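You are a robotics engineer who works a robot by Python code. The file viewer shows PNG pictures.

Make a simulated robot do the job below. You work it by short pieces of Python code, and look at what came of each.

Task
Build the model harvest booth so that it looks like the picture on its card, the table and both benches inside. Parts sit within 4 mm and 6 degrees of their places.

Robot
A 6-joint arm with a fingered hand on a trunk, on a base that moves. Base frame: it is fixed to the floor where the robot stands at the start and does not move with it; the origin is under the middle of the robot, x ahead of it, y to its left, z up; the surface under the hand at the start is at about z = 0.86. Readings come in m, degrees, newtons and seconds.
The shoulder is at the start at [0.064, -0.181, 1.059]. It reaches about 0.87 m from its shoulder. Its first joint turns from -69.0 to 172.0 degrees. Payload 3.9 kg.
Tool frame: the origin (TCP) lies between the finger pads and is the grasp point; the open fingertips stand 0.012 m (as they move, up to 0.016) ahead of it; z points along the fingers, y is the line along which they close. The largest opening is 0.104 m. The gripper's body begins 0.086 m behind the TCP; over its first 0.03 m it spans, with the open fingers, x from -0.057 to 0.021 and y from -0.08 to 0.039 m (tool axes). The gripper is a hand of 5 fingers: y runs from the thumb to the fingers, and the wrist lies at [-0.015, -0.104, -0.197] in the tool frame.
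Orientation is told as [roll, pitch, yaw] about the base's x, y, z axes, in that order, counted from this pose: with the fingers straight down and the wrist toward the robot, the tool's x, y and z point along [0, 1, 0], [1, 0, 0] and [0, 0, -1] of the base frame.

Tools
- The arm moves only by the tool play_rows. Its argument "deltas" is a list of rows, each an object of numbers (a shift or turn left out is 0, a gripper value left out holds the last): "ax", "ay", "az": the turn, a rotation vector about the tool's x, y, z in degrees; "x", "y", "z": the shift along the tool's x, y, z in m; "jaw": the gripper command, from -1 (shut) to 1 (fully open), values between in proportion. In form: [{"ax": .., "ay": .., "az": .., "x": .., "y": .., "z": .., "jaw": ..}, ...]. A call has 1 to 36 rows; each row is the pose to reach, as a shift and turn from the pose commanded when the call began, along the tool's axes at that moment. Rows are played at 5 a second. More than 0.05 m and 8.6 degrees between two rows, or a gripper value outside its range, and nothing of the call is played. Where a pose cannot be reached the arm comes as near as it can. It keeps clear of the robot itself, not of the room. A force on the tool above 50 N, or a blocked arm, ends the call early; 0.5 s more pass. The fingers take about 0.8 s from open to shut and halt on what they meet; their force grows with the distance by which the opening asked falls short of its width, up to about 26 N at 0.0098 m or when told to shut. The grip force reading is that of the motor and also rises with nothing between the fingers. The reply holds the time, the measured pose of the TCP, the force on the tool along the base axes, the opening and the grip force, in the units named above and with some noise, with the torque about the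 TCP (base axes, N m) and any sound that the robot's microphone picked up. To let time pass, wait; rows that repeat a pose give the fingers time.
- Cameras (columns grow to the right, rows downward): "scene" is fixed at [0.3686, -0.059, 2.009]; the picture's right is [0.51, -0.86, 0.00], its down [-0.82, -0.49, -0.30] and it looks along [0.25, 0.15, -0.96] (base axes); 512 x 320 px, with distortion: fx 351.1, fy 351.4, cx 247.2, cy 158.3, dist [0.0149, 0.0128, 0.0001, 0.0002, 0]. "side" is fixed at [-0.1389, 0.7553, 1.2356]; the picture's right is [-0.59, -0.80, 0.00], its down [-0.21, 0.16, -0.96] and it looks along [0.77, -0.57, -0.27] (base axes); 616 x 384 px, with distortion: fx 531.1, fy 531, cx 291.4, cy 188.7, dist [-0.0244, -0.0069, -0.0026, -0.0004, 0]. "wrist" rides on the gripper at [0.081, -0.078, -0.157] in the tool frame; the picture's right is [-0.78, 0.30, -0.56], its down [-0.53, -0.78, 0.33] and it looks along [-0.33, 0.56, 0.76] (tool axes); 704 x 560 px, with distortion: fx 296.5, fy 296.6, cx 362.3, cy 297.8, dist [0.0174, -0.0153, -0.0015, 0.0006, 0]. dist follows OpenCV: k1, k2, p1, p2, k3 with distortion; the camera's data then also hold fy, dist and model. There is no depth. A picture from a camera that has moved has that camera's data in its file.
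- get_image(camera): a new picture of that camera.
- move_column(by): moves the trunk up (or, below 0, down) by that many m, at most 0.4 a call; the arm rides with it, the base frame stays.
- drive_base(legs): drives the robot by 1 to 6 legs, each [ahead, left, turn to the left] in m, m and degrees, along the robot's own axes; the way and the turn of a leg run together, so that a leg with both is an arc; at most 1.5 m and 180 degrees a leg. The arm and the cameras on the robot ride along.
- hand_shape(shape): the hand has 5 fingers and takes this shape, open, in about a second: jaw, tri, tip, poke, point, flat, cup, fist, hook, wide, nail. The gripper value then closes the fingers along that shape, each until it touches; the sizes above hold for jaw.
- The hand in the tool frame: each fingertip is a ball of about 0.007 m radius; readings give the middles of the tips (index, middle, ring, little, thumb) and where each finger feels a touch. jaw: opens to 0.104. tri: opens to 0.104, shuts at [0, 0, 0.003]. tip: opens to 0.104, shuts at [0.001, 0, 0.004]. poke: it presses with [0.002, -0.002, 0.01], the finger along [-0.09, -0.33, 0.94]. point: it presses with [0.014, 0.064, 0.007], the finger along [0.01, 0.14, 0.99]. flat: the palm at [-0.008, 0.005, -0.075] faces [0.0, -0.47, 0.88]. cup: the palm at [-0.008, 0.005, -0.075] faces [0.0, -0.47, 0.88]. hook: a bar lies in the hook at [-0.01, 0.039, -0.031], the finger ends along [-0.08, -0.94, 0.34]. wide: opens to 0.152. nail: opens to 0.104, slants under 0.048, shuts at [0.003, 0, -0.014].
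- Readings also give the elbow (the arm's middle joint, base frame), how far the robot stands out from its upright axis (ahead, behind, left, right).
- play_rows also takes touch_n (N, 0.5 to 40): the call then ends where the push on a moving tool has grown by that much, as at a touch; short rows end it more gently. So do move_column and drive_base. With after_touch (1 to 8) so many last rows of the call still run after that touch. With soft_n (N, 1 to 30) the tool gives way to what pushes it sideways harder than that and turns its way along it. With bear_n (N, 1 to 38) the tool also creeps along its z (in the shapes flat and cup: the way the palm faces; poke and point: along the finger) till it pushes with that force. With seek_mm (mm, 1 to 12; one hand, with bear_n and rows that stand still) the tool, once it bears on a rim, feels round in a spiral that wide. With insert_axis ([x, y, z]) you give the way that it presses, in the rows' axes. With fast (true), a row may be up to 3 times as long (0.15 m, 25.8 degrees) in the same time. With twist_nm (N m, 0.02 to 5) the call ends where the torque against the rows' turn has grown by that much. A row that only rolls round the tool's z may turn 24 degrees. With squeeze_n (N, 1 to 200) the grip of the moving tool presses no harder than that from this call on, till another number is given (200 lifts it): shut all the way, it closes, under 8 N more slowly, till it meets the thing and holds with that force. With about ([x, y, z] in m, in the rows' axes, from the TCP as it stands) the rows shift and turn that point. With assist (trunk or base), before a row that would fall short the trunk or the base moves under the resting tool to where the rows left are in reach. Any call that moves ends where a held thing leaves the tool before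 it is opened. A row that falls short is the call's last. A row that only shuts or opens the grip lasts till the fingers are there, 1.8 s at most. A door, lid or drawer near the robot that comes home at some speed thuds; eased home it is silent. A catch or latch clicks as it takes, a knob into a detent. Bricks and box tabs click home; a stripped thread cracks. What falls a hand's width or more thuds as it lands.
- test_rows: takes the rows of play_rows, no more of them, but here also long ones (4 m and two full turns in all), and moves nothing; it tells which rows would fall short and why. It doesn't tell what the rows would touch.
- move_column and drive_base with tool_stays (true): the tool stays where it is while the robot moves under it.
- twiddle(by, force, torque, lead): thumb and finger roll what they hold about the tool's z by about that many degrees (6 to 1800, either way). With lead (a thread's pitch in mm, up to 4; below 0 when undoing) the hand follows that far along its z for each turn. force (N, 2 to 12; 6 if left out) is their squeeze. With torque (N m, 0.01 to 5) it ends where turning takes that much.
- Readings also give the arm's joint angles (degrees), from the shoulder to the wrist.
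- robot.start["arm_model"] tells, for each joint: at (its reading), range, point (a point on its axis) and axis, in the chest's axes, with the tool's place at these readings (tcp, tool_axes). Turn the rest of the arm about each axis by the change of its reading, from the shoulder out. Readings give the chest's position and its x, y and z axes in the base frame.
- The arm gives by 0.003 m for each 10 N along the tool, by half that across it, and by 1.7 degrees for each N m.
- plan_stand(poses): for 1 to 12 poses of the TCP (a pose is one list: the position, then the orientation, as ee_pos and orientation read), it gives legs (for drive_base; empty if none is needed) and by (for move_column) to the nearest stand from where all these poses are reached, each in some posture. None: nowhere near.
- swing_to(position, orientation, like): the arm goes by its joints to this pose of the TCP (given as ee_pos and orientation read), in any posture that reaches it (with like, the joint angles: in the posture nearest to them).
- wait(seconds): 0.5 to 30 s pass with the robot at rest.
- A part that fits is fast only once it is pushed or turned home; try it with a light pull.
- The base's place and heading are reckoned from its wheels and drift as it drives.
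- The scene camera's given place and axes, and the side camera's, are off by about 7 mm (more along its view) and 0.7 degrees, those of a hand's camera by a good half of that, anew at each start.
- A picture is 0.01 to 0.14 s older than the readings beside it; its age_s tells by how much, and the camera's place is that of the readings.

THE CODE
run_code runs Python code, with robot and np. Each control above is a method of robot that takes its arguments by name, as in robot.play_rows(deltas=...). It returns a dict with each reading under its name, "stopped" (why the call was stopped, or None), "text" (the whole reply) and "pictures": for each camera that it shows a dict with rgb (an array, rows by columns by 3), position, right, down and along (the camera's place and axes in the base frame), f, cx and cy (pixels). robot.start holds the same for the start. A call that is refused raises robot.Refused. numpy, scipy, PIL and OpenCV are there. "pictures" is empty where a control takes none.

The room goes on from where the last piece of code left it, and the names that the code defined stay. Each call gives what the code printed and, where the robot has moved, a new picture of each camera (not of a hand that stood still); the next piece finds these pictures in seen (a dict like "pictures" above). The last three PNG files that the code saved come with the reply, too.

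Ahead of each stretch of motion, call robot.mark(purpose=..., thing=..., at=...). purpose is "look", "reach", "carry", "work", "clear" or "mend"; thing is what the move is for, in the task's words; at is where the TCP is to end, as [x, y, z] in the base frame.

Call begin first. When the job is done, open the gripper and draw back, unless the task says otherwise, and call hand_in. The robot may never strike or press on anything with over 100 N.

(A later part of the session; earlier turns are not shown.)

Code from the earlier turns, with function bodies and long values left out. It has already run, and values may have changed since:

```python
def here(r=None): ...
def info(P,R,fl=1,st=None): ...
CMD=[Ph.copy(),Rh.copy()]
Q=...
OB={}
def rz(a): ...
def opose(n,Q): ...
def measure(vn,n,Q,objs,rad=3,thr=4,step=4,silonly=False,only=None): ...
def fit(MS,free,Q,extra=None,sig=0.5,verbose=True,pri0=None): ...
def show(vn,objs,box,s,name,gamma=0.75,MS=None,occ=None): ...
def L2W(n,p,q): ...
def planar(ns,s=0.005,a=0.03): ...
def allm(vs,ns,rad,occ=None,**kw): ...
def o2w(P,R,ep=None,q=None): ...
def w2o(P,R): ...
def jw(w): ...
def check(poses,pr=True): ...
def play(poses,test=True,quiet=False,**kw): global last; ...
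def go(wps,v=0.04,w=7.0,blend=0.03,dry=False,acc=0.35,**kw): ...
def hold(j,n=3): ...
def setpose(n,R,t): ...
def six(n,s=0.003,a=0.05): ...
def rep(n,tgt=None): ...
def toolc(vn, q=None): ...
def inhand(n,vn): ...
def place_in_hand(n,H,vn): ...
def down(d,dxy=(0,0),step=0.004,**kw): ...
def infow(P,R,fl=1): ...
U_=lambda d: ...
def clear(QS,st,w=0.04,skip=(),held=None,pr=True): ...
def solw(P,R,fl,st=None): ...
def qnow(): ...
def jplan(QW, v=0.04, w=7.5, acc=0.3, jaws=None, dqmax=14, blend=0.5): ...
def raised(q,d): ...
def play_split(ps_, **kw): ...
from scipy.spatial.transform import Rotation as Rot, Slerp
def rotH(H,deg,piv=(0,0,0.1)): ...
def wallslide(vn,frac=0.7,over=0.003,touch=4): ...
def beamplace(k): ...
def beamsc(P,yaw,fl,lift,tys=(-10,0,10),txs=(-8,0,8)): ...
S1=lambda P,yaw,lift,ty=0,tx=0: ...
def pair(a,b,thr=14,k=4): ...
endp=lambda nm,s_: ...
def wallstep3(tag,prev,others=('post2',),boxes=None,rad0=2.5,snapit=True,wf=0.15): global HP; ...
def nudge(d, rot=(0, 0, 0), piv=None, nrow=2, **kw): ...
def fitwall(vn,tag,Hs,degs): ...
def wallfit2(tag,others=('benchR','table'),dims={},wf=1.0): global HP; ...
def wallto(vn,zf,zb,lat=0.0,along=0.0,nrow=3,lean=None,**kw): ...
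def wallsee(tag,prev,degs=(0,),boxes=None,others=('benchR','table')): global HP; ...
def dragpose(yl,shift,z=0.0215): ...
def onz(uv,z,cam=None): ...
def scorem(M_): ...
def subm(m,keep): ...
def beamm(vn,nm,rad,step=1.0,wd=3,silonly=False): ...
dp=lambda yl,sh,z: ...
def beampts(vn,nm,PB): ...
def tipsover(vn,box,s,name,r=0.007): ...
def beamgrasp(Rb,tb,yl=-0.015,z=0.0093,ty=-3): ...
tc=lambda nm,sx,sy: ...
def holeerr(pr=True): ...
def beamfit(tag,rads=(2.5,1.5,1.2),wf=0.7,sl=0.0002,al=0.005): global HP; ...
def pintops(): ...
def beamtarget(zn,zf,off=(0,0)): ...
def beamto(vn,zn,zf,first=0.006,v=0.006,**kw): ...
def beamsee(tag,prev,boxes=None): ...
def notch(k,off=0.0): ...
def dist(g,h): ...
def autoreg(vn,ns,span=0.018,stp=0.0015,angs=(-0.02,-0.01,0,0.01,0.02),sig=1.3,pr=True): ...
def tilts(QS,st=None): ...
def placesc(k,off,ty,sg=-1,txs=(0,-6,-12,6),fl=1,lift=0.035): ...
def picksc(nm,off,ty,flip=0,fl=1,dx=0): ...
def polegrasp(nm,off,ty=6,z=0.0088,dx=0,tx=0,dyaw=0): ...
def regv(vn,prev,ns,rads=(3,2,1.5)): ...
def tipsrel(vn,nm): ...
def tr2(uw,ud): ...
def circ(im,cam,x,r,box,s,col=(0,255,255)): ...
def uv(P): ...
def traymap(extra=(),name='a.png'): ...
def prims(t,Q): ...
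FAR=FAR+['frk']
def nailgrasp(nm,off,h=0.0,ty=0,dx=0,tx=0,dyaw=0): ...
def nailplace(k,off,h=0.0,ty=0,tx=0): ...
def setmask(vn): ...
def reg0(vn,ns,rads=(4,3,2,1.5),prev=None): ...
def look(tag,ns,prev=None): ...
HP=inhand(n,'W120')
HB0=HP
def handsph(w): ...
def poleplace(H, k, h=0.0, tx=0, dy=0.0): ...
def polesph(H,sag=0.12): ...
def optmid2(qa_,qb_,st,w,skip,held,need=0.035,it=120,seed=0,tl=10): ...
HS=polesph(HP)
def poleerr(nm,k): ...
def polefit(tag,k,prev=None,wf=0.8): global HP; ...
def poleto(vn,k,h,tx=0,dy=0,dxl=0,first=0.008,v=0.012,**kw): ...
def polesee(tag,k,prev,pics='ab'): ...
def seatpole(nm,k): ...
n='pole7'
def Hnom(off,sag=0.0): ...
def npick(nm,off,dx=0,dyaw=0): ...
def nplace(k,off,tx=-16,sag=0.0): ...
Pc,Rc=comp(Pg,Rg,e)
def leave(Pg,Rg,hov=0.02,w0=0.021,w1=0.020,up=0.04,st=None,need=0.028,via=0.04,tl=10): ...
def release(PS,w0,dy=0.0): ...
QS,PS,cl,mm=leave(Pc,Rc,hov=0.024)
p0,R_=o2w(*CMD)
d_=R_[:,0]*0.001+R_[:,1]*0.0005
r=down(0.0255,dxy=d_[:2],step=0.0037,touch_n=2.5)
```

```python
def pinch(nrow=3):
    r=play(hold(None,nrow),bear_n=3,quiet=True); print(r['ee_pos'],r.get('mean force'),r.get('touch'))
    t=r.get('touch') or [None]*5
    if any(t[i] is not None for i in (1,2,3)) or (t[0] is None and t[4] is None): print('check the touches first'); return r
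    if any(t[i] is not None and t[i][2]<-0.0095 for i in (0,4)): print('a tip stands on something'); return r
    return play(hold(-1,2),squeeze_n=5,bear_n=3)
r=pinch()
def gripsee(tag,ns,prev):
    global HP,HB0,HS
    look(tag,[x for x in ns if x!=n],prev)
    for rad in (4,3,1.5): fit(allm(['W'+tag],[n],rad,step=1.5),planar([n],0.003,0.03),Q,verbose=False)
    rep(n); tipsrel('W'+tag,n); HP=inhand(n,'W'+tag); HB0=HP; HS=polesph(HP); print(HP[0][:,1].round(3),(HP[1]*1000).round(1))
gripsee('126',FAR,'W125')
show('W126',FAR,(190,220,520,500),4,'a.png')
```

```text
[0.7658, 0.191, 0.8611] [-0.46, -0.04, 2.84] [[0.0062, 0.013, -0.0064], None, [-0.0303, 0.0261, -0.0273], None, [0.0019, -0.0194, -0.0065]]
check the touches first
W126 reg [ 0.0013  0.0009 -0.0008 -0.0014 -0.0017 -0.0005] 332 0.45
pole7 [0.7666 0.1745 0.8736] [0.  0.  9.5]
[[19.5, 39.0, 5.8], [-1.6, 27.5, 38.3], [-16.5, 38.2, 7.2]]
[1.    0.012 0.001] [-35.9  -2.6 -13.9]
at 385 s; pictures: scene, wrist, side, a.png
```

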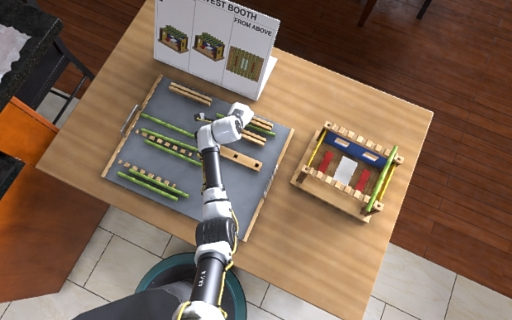

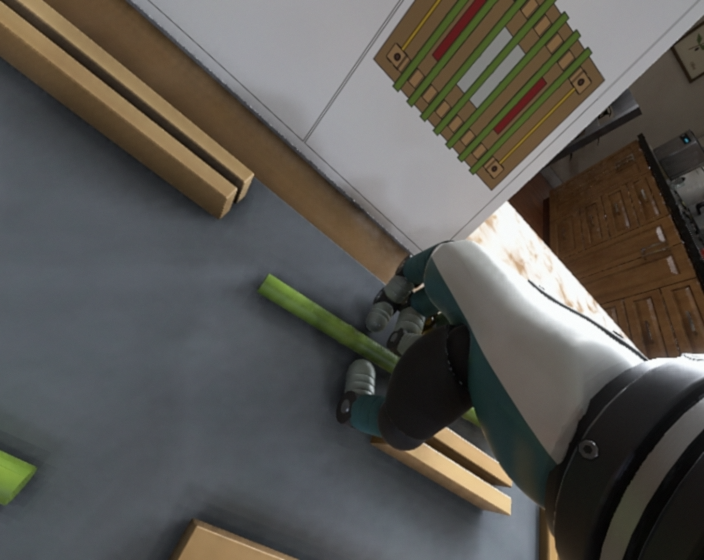

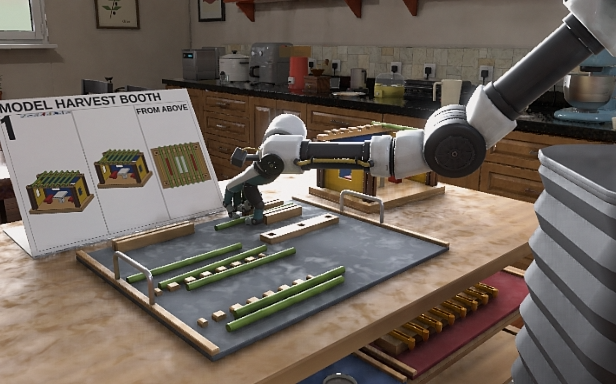

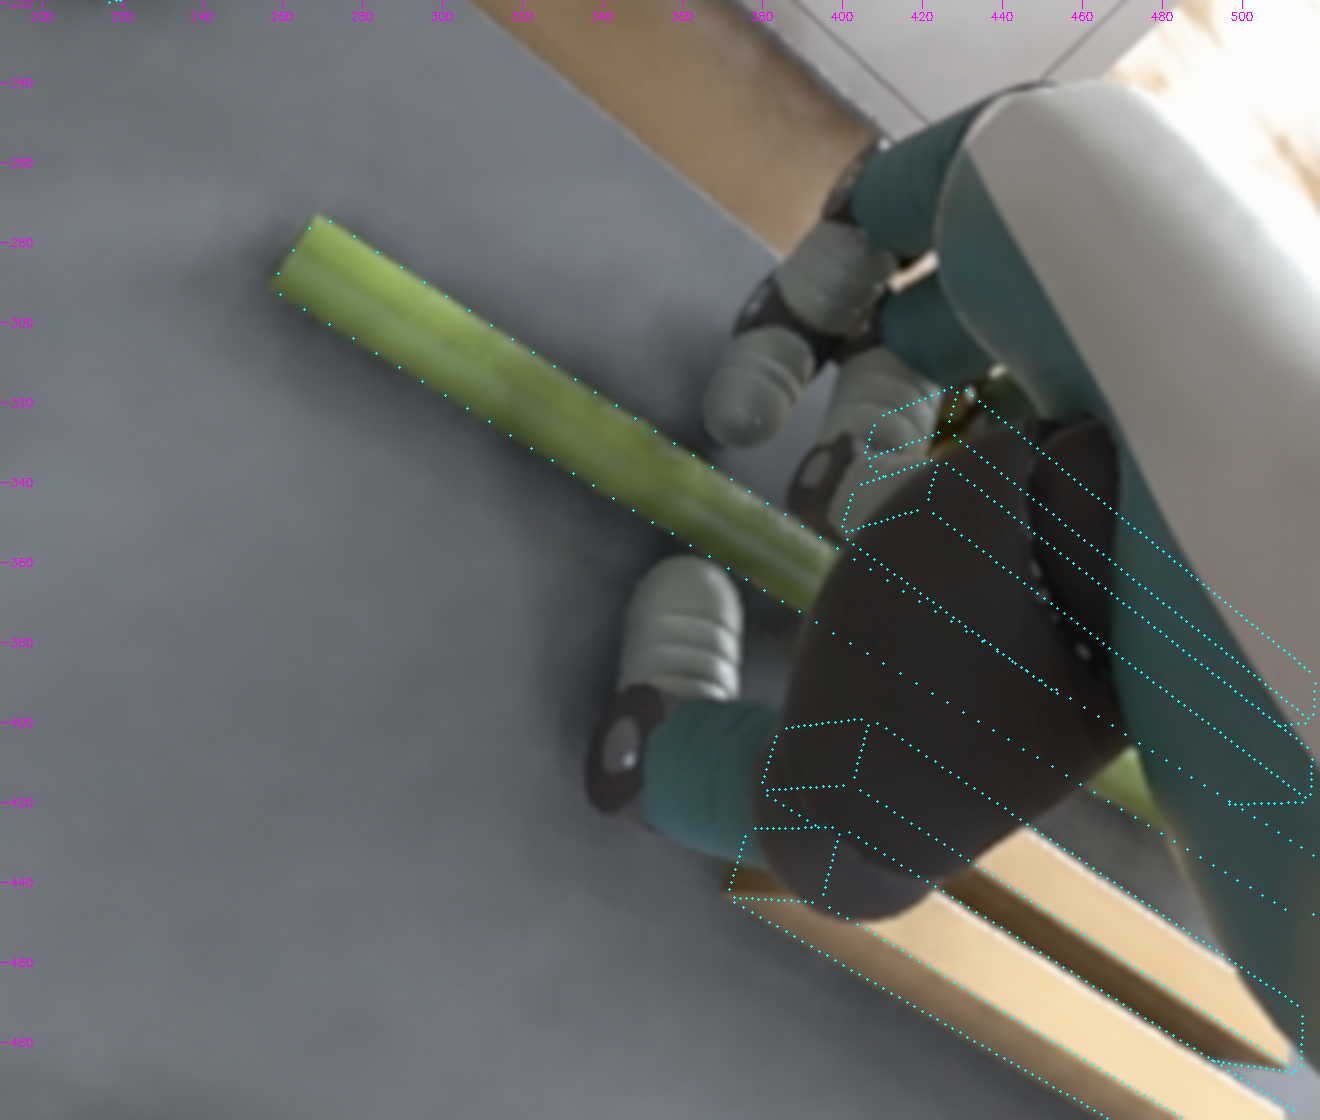

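```python
r=play(hold(-1,2),squeeze_n=5,bear_n=3)
gripsee('127',FAR,'W126')
robot.mark(purpose="carry",thing="second roof pole",at=[float(x) for x in w2o(*poleplace(HP,1,0,-18))[0]])
r=down(-0.028,step=0.007)
def heldfit(tag,ns,prev,wf=0.8):
    global HP,HS
    vn='W'+tag; look(tag,[x for x in ns if x!=n],prev)
    place_in_hand(n,HP,vn); R_,t_=opose(n,Q); P,R=toolc(vn); piv=P+R@np.array([0.003,0,-0.0135]); yl=(piv-t_)@R_[:,1]; p0=t_+R_[:,1]*yl; out=[]
    ex=lambda q:(L2W(n,(0,yl,0),q)-p0)/0.0005*3
    for a in np.arange(-12,12.1,2):
        Rd=Rot.from_rotvec(R[:,1]*np.radians(a)).as_matrix(); setpose(n,Rd@R_,p0+Rd@(t_-p0))
        for rad in (3,2,1.2):
            M_=allm([vn],[n],rad,step=1.5); F_=[m for m in [measure('D'+tag,n,Q,list(OB),min(rad,2),step=1)] if m]
            for m in F_: m['w']=m['w']*wf
            fit(M_+F_,six(n,0.002,0.02),Q,ex,verbose=False)
        out.append((scorem(M_+F_),a,opose(n,Q)))
    out.sort(key=lambda x:-x[0]); print([(round(x[0]),float(x[1])) for x in out[:4]]); setpose(n,*out[0][2])
    HP=inhand(n,vn); HS=polesph(HP); print('axis in hand',HP[0][:,1].round(3),(HP[1]*1000).round(1),'ends',[L2W(n,(0,s*0.1095,0),Q).round(4) for s in (1,-1)])
heldfit('128',FAR,'W127')
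show('W128',FAR,(190,220,520,500),4,'a.png')
show('D128',[n],(190,160,320,250),8,'b.png')
```

```text
{'stopped': None, 'clock': 385.8, 'ee_pos': [0.7658, 0.1915, 0.861], 'orientation': [0.0, -0.1, 9.1], 'ft_force': [1.0, 0.3, 2.3], 'torque': [0.02, -0.02, 0.03], 'gripper_width': 0.0101, 'grasp_force': 5.4}
mean force: [1.04, 0.05, 3.35]
fingertips: [[0.0039, 0.0101, -0.0131], [-0.008, -0.0049, -0.0476], [-0.0255, -0.0069, -0.0545], [-0.036, -0.0073, -0.062], [0.0019, -0.0136, -0.0149]]
touch: [[0.0055, 0.0099, -0.0102], -, [-0.0299, 0.0269, -0.0264], -, [0.0023, -0.0089, -0.0128]]
joints allow a turn about the tool's z of: [40.0, -60.0]
W127 reg [ 0.0015  0.0005  0.0001 -0.0013 -0.0012  0.0015] 342 0.27
pole7 [0.7668 0.1747 0.8736] [0.  0.  9.4]
[[12.1, 40.1, 5.8], [-2.8, 27.9, 40.2], [-11.6, 37.7, 7.5]]
[1.    0.016 0.002] [-36.   -2.7 -13.2]
{'stopped': None, 'clock': 387.1, 'ee_pos': [0.7644, 0.1925, 0.8869], 'orientation': [0.0, 0.1, 9.0], 'ft_force': [-0.7, -0.2, -0.2], 'torque': [-0.03, 0.03, 0.02], 'gripper_width': 0.0071, 'grasp_force': 5.4}
fingertips: [[0.0041, 0.0095, -0.0139], [-0.0081, -0.0025, -0.0566], [-0.0254, -0.0061, -0.0645], [-0.0371, -0.0071, -0.0686], [0.0026, -0.0131, -0.0144]]
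touch: [[0.0048, 0.004, -0.0144], -, -, -, [0.0036, -0.0072, -0.0126]]
joints allow a turn about the tool's z of: [50.0, -60.0]
W128 reg [ 0.0001  0.0007 -0.0013 -0.0002  0.0002  0.0003] 432 0.22
[(71, 8.0), (70, 6.0), (61, 2.0), (60, 4.0)]
axis in hand [ 0.992 -0.015 -0.124] [-35.8  -1.4  -8.2] ends [array([0.7454, 0.2813, 0.9074]), array([0.7875, 0.0681, 0.8802])]
at 387 s; pictures: scene, wrist, side, a.png, b.png
```

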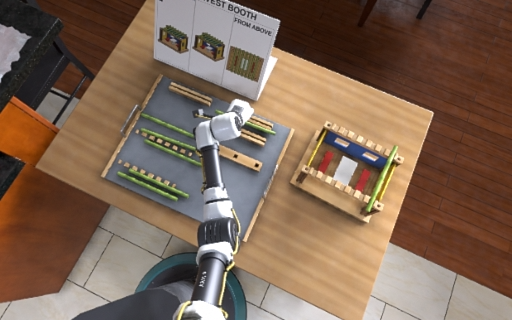

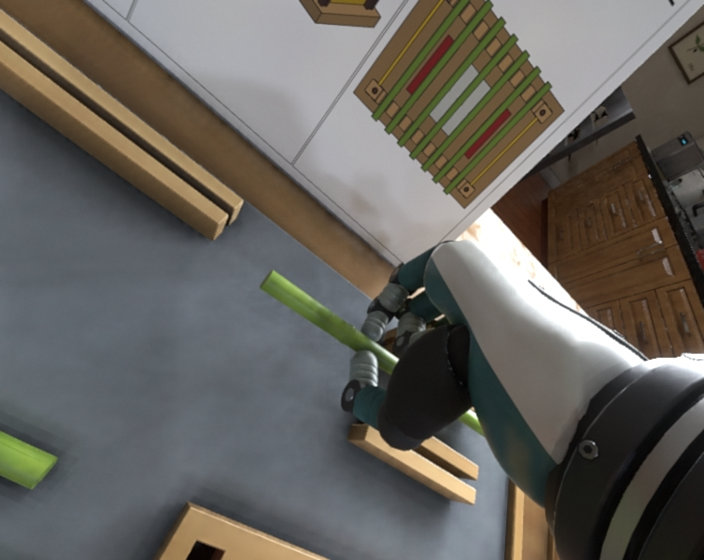

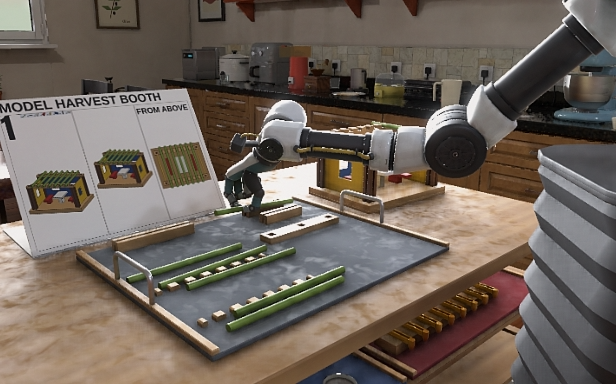

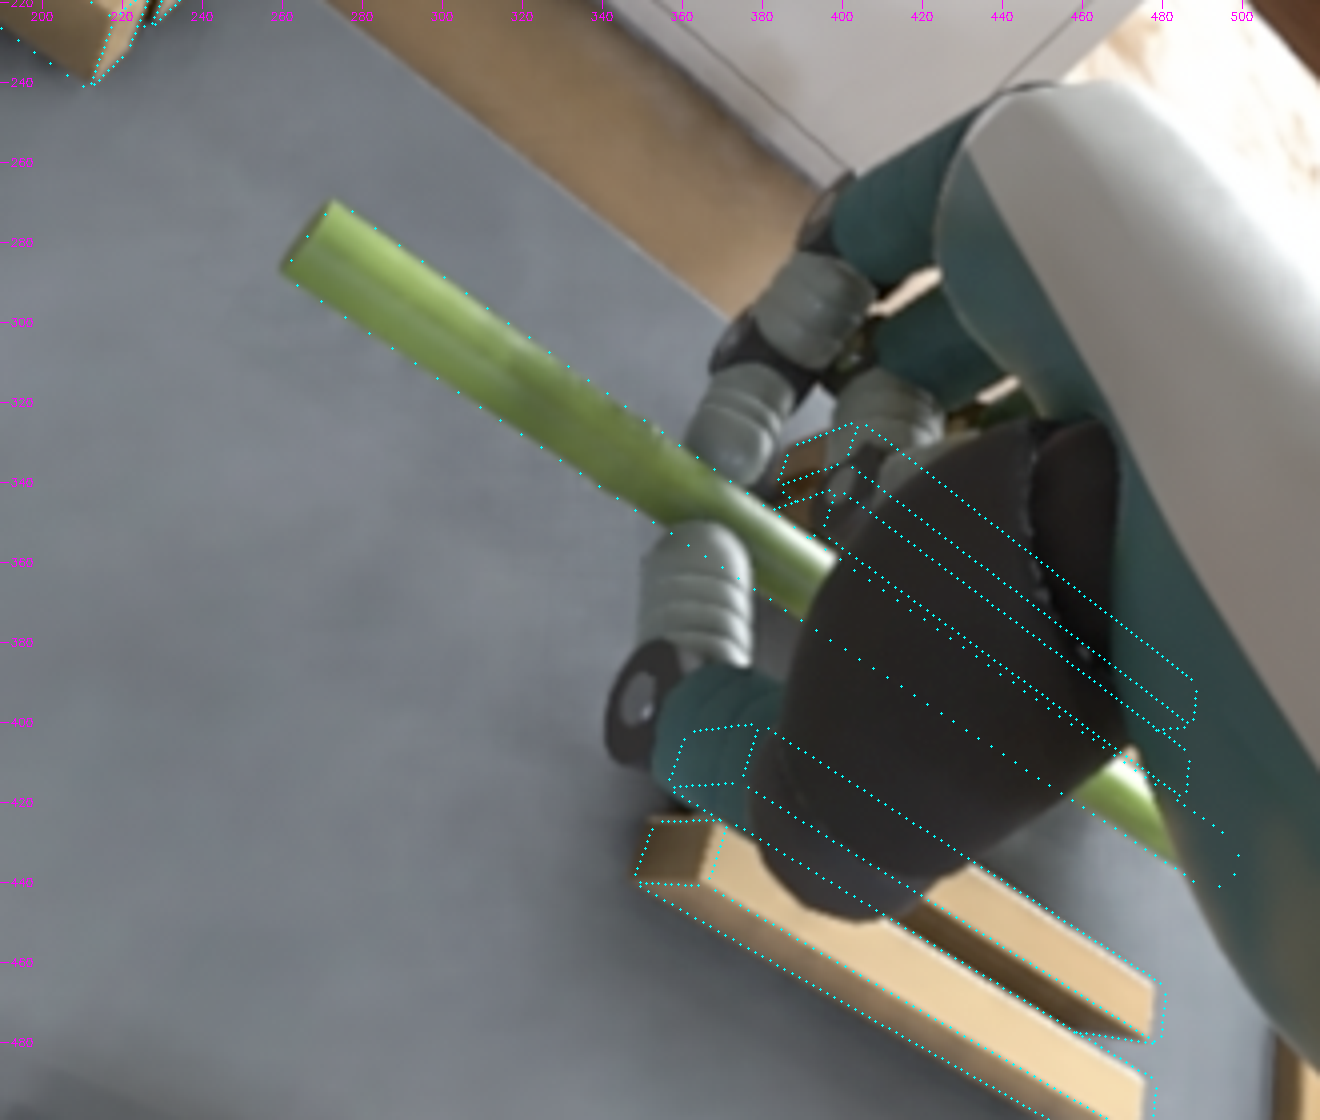

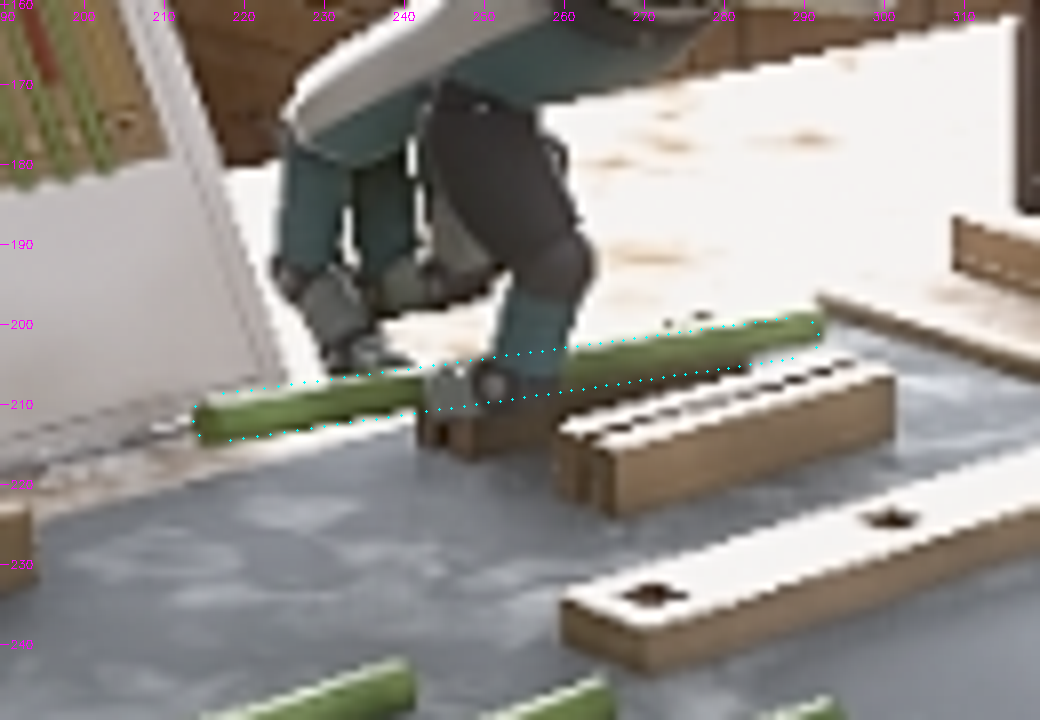

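```python
for off in (0,0.004,0.008,0.012,0.016): print(off,infow(*poleplace(Hnom(off),1,0,-18)),'|',infow(*poleplace(Hnom(off),1,0.035,-18)))
p0,R_=o2w(*CMD); ax=R_[:,0]*[1,1,0]; sh=0.046
robot.mark(purpose="work",thing="second roof pole",at=[float(x) for x in w2o(p0+ax*sh-U_(0.025),R_)[0]])
r=go([(p0+ax*sh*0.85-U_(0.012),R_),(p0+ax*sh-U_(0.019),R_)],v=0.012,blend=0.01)
r=down(0.009,step=0.003,touch_n=2)
```

```text
0 q [  24.   52.    0.   49.   -7. -101.  102.] m 14 slack 0.034 elbow [ 0.44 -0.15  1.15] | q [  24.   55.    0.   54.   -5. -105.  100.] m 9 slack 0.044 elbow [ 0.44 -0.16  1.16]
0.004 q [ 26.  52.   0.  46.  -9. -99. 102.] m 15 slack 0.030 elbow [ 0.44 -0.14  1.15] | q [  26.   54.    0.   51.   -7. -104.   99.] m 11 slack 0.039 elbow [ 0.44 -0.15  1.16]
0.008 q [ 29.  51.   0.  43. -11. -98. 101.] m 16 slack 0.026 elbow [ 0.45 -0.13  1.15] | q [  28.   54.    0.   49.   -9. -103.   99.] m 12 slack 0.034 elbow [ 0.45 -0.14  1.16]
0.012 q [ 31.  50.   0.  41. -12. -97. 100.] m 18 slack 0.021 elbow [ 0.45 -0.12  1.16] | q [  30.   53.    0.   46.  -11. -101.   98.] m 13 slack 0.030 elbow [ 0.45 -0.14  1.17]
0.016 q [ 33.  50.   0.  38. -14. -95. 100.] m 20 slack 0.017 elbow [ 0.45 -0.12  1.16] | q [  33.   52.    0.   43.  -12. -100.   97.] m 15 slack 0.026 elbow [ 0.45 -0.13  1.17]
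rows 7 margin 28 slack 0.028 elbow z 1.081 max dq 3 err 0.0000 end q [ 40.  13.   0.  45. -11. -54.  37.]
{'stopped': None, 'clock': 389.0, 'ee_pos': [0.7556, 0.2359, 0.868], 'orientation': [0.0, 0.0, 9.0], 'ft_force': [0.1, 0.2, 1.2], 'torque': [0.01, 0.0, 0.0], 'gripper_width': 0.007, 'grasp_force': 4.7}
fingertips: [[0.0041, 0.0095, -0.0139], [-0.0081, -0.0025, -0.0566], [-0.0254, -0.0061, -0.0645], [-0.0371, -0.0071, -0.0686], [0.0026, -0.0131, -0.0144]]
touch: [[0.0043, 0.0041, -0.0134], -, -, -, [0.0022, -0.0074, -0.013]]
joints allow a turn about the tool's z of: [30.0, -60.0]
{'stopped': "stopped in row 3: the force on the tool changed by as much as was asked; the commanded pose now lies on the row's line, as far along as the tool got", 'clock': 390.4, 'ee_pos': [0.7575, 0.2366, 0.8617], 'orientation': [0.0, 0.0, 9.0], 'ft_force': [0.3, 0.1, 1.0], 'torque': [0.0, 0.0, 0.0], 'gripper_width': 0.007, 'grasp_force': 5.2}
fingertips: [[0.0041, 0.0095, -0.0139], [-0.0081, -0.0025, -0.0566], [-0.0254, -0.0061, -0.0645], [-0.0371, -0.0071, -0.0686], [0.0026, -0.0131, -0.0144]]
touch: [[0.0042, 0.005, -0.0137], -, -, -, [0.0028, -0.0072, -0.0129]]
joints allow a turn about the tool's z of: [30.0, -50.0]
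stopped in row 3: the force on the tool changed by as much as was asked; the commanded pose now lies on the row's line, as far along as the tool got
at 390 s; pictures: scene, wrist, side
```

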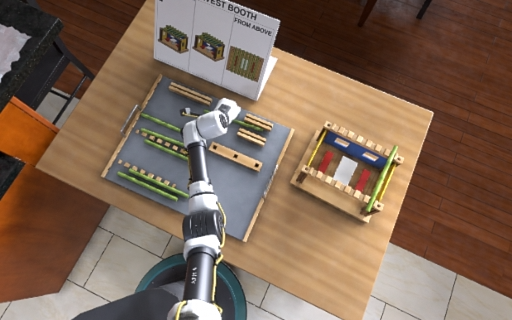

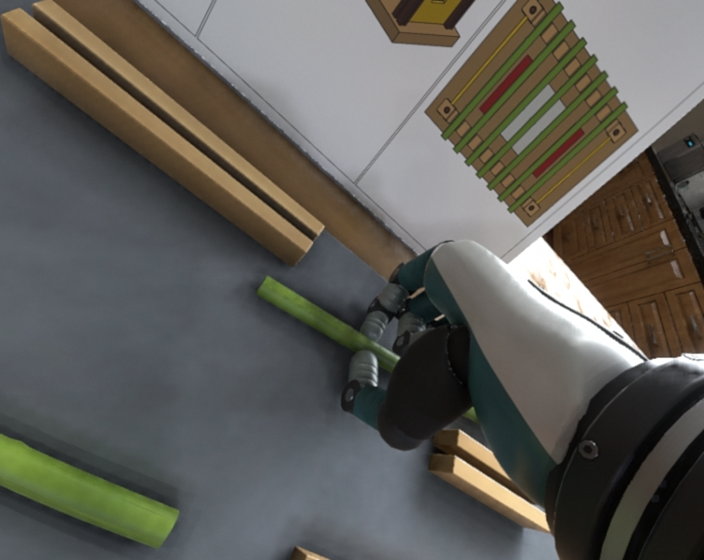

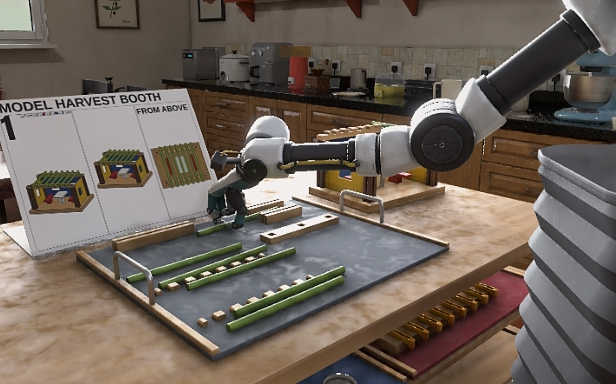

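```python
def lyingfromhand(vn):
    P,R=toolc(vn); a=R@HP[0][:,1]; t_=P+R@HP[1]; t_[2]=Q['zt']+0.00578; setpose(n,rz(np.arctan2(-a[0],a[1])),t_)
look('129',[x for x in FAR if x!=n],'W128'); lyingfromhand('W129')
for rad in (4,3,1.5): fit(allm(['W129'],[n],rad,step=1.5),planar([n],0.003,0.03),Q,verbose=False)
rep(n); X=tipsrel('W129',n); print(uv(opose(n,Q)[1]))
Pg,Rg=nailgrasp(n,0.008,h=0.0025); q_=solw(*nailgrasp(n,0.008),1); print({k:v[:2] for k,v in clear([q_],here(),0.021,skip=('tray','tabletop',n),pr=False).items() if v[0]<0.03})
p0,R_=o2w(*CMD); Rp,tp_=opose(n,Q); d_=Rp[:,1]*(0.008-(X[0,1]+X[4,1])/2)-Rp[:,0]*0.0008; print(d_)
robot.mark(purpose="reach",thing="second roof pole",at=[float(x) for x in w2o(p0+d_,R_)[0]])
r=play(hold(jw(0.021),1),quiet=True)
r=go([(p0+U_(0.003)+d_*0.1,R_),(p0+U_(0.003)+d_*0.9,R_),(p0+d_+U_(0.001),R_)],v=0.012,blend=0.004)
look('130',[x for x in FAR if x!=n],'W129')
for rad in (4,3,1.5): fit(allm(['W130'],[n],rad,step=1.5),planar([n],0.003,0.03),Q,verbose=False)
rep(n); tipsrel('W130',n); show('W130',FAR,(190,220,520,500),4,'a.png')
```

```text
W129 reg [ 0.0002  0.0003 -0.001   0.0008 -0.0015  0.0005] 413 0.23
pole7 [0.759  0.22   0.8736] [ 0.    0.   10.76]
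[[11.5, 39.8, 6.4], [-0.5, 27.6, 49.1], [-11.1, 38.5, 7.0]]
[0.778  0.1381 0.8736]
{'thumb': (0.027, 'rackYN'), 'mid': (0.02, 'rackYF'), 'ring': (0.01, 'rackYF')}
[ 0.005  -0.0307 -0.    ]
rows 5 margin 28 slack 0.027 elbow z 1.084 max dq 2 err 0.0000 end q [ 36.  16.   0.  49.  -7. -55.  35.]
{'stopped': None, 'clock': 393.2, 'ee_pos': [0.7612, 0.2066, 0.8618], 'orientation': [0.0, 0.1, 9.0], 'ft_force': [0.7, 0.3, -0.4], 'torque': [-0.04, -0.01, 0.02], 'gripper_width': 0.0223, 'grasp_force': 0.1}
fingertips: [[0.0027, 0.0185, -0.0136], [-0.0078, -0.0045, -0.048], [-0.0254, -0.0076, -0.0554], [-0.0373, -0.0085, -0.0622], [0.0027, -0.0192, -0.0155]]
joints allow a turn about the tool's z of: [40.0, -60.0]
W130 reg [ 0.0006  0.0014 -0.0005 -0.0012 -0.001   0.0008] 388 0.4
pole7 [0.7591 0.2196 0.8736] [ 0.    0.   10.77]
[[19.5, 6.9, 7.1], [-3.5, -3.3, 41.6], [-18.2, 7.2, 9.2]]
at 393 s; pictures: scene, wrist, side, a.png
```

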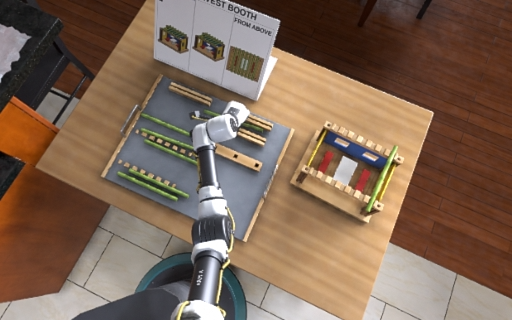

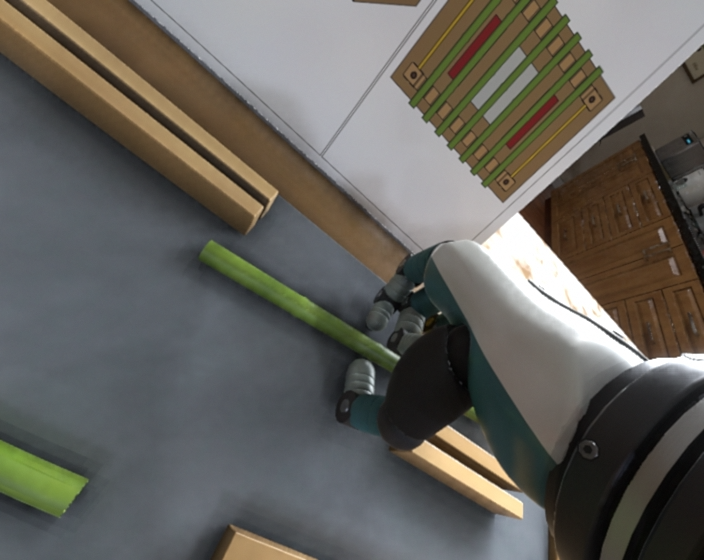

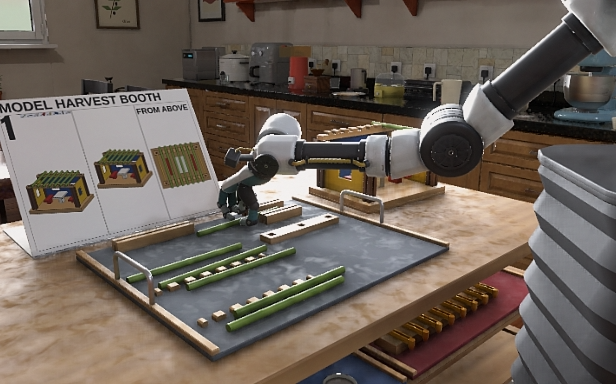

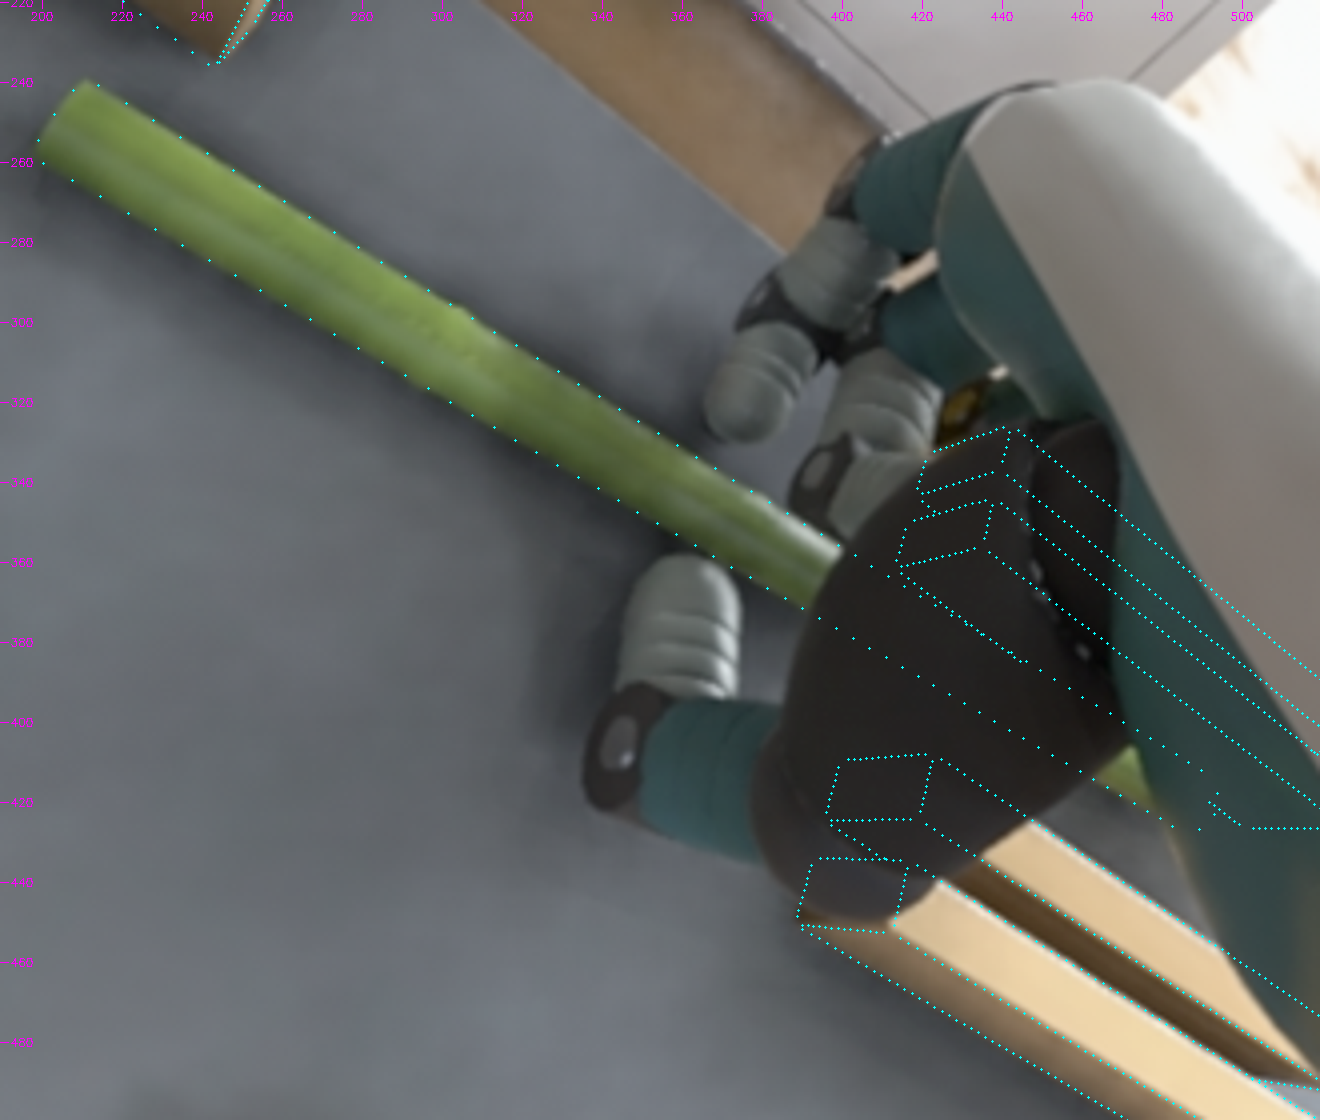

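```python
r=pinch()
gripsee('131',FAR,'W130')
def carryplan(k,tx=-18,hov=0.035,st=None,up=0.06,need=0.026):
    Ph,Rh=poleplace(HP,k,hov,tx); qh=solw(Ph,Rh,1,st); q0=qnow(); q1=raised(q0,U_(up))
    print(info(*w2o(Ph,Rh),1,st),'|',info(*w2o(*poleplace(HP,k,0,tx)),1,st))
    mid=optmid2(q1,qh,here(),0.008,(n,),HS,need=need)
    QS,PS=jplan([raised(q0,U_(0.016)),q1]+mid[2::2],v=0.04,w=7.0,acc=0.3); cl=clear(QS[3:],here(),0.008,skip=(n,),held=HS)
    p0,R_=o2w(*CMD); PS=[(*w2o(p0+U_(d),R_),None) for d in (0.008,0.016)]+PS; mm=check(PS); print(tilts(QS))
    return QS,PS,cl,mm
HS=polesph(HP,0.06); k=1
QS,PS,cl,mm=carryplan(1)
```

```text
[0.7611, 0.206, 0.8606] [-0.15, -0.38, 1.53] [[0.0064, 0.0137, -0.0076], None, None, None, None]
{'stopped': None, 'clock': 395.7, 'ee_pos': [0.761, 0.2065, 0.8604], 'orientation': [0.1, 0.0, 9.1], 'ft_force': [1.0, 0.5, 2.2], 'torque': [0.05, 0.0, -0.01], 'gripper_width': 0.0086, 'grasp_force': 5.2}
mean force: [0.84, 0.12, 2.96]
fingertips: [[0.0048, 0.0105, -0.0135], [-0.0094, -0.0045, -0.0522], [-0.025, -0.0075, -0.0589], [-0.0356, -0.0077, -0.0666], [0.0033, -0.0133, -0.0154]]
touch: [[0.0047, 0.0079, -0.011], -, -, -, [0.0029, -0.0068, -0.014]]
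joints allow a turn about the tool's z of: [40.0, -60.0]
W131 reg [ 0.001   0.001  -0.0004 -0.0003 -0.001  -0.    ] 380 0.26
pole7 [0.7589 0.2203 0.8736] [ 0.    0.   10.44]
[[12.1, 9.6, 5.6], [-3.0, -4.6, 44.2], [-11.7, 8.2, 7.4]]
[ 1.    -0.002  0.001] [ -4.9  -1.6 -13.7]
q [  28.   53.    0.   48.   -9. -102.   99.] m 12 slack 0.033 elbow [ 0.45 -0.14  1.17] | q [ 29.  51.   0.  42. -11. -97. 101.] m 17 slack 0.024 elbow [ 0.45 -0.13  1.16]
  mid [  42.   38.    0.   66.   -2. -100.   50.] [ 0.574  0.026  9.63   9.152 18.   ]
  clear {'thumb': (0.037, 'pole6', 16), 'fing': (0.029, 'pole6', 16), 'held': (0.019, 'beam1', 13)}
rows 22 margin 10 slack 0.033 elbow z 1.085 max dq 6 err 0.0000 end q [  28.   53.    0.   48.   -9. -102.   99.]
[ 0.  0.  1.  3.  4.  6.  7.  8.  9.  9. 10.  9.  9.  9.  9. 11. 13. 15. 17. 18.]
at 396 s; pictures: scene, wrist, side
```

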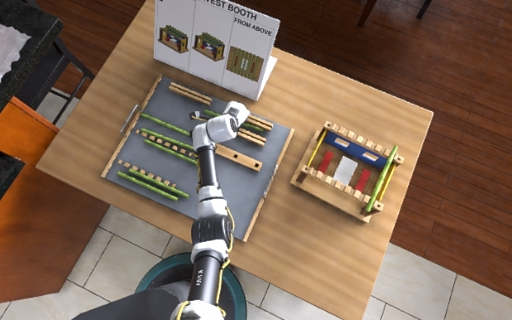

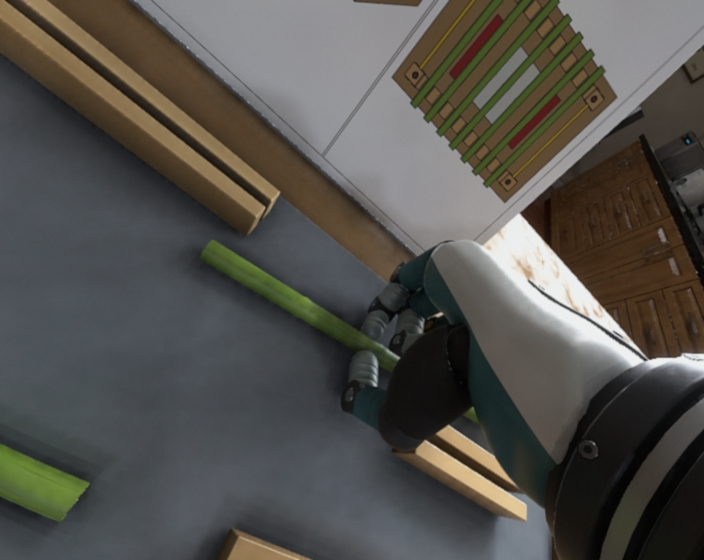

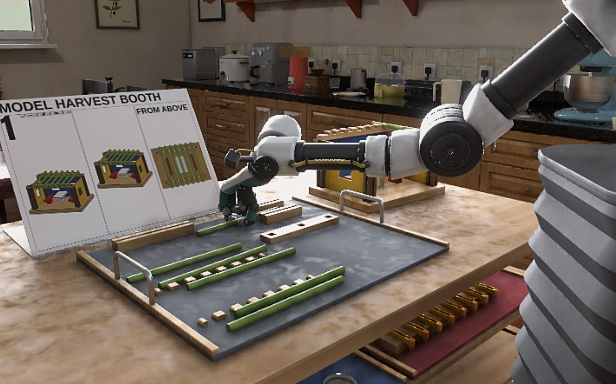

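```python
robot.mark(purpose="carry",thing="second roof pole",at=[float(x) for x in w2o(*poleplace(HP,1,0,-18))[0]])
r=play_split(PS)
if not r['stopped']: polesee('132',1,'W124','abc')
```

```text
{'stopped': None, 'clock': 401.3, 'ee_pos': [0.7725, -0.2757, 1.0377], 'orientation': [0.2, -18.2, -89.5], 'ft_force': [0.1, 0.3, -0.1], 'torque': [-0.01, 0.0, 0.02], 'gripper_width': 0.0061, 'grasp_force': 4.7}
fingertips: [[0.0035, 0.0089, -0.0136], [-0.0092, -0.0035, -0.0575], [-0.0252, -0.0045, -0.0637], [-0.0365, -0.0068, -0.0697], [0.003, -0.0129, -0.0157]]
touch: [[0.0042, 0.0037, -0.0132], -, -, -, [0.0035, -0.0077, -0.0128]]
joints allow a turn about the tool's z of: [10.0, -30.0]
W132 reg [ 0.0025  0.0002 -0.001  -0.0014  0.0051 -0.0005] [('W132', 39, np.float64(0.16)), ('D132', 114, np.float64(0.3))] axis in hand [ 1.    -0.009 -0.017] [ -5.   -1.9 -13.4]
pole-seat back [ 3.1  1.2 34.9] mid [ 3.1  0.4 33.9] front [ 3.1 -0.4 32.9]
at 401 s; pictures: scene, wrist, side, a.png, b.png, c.png
```

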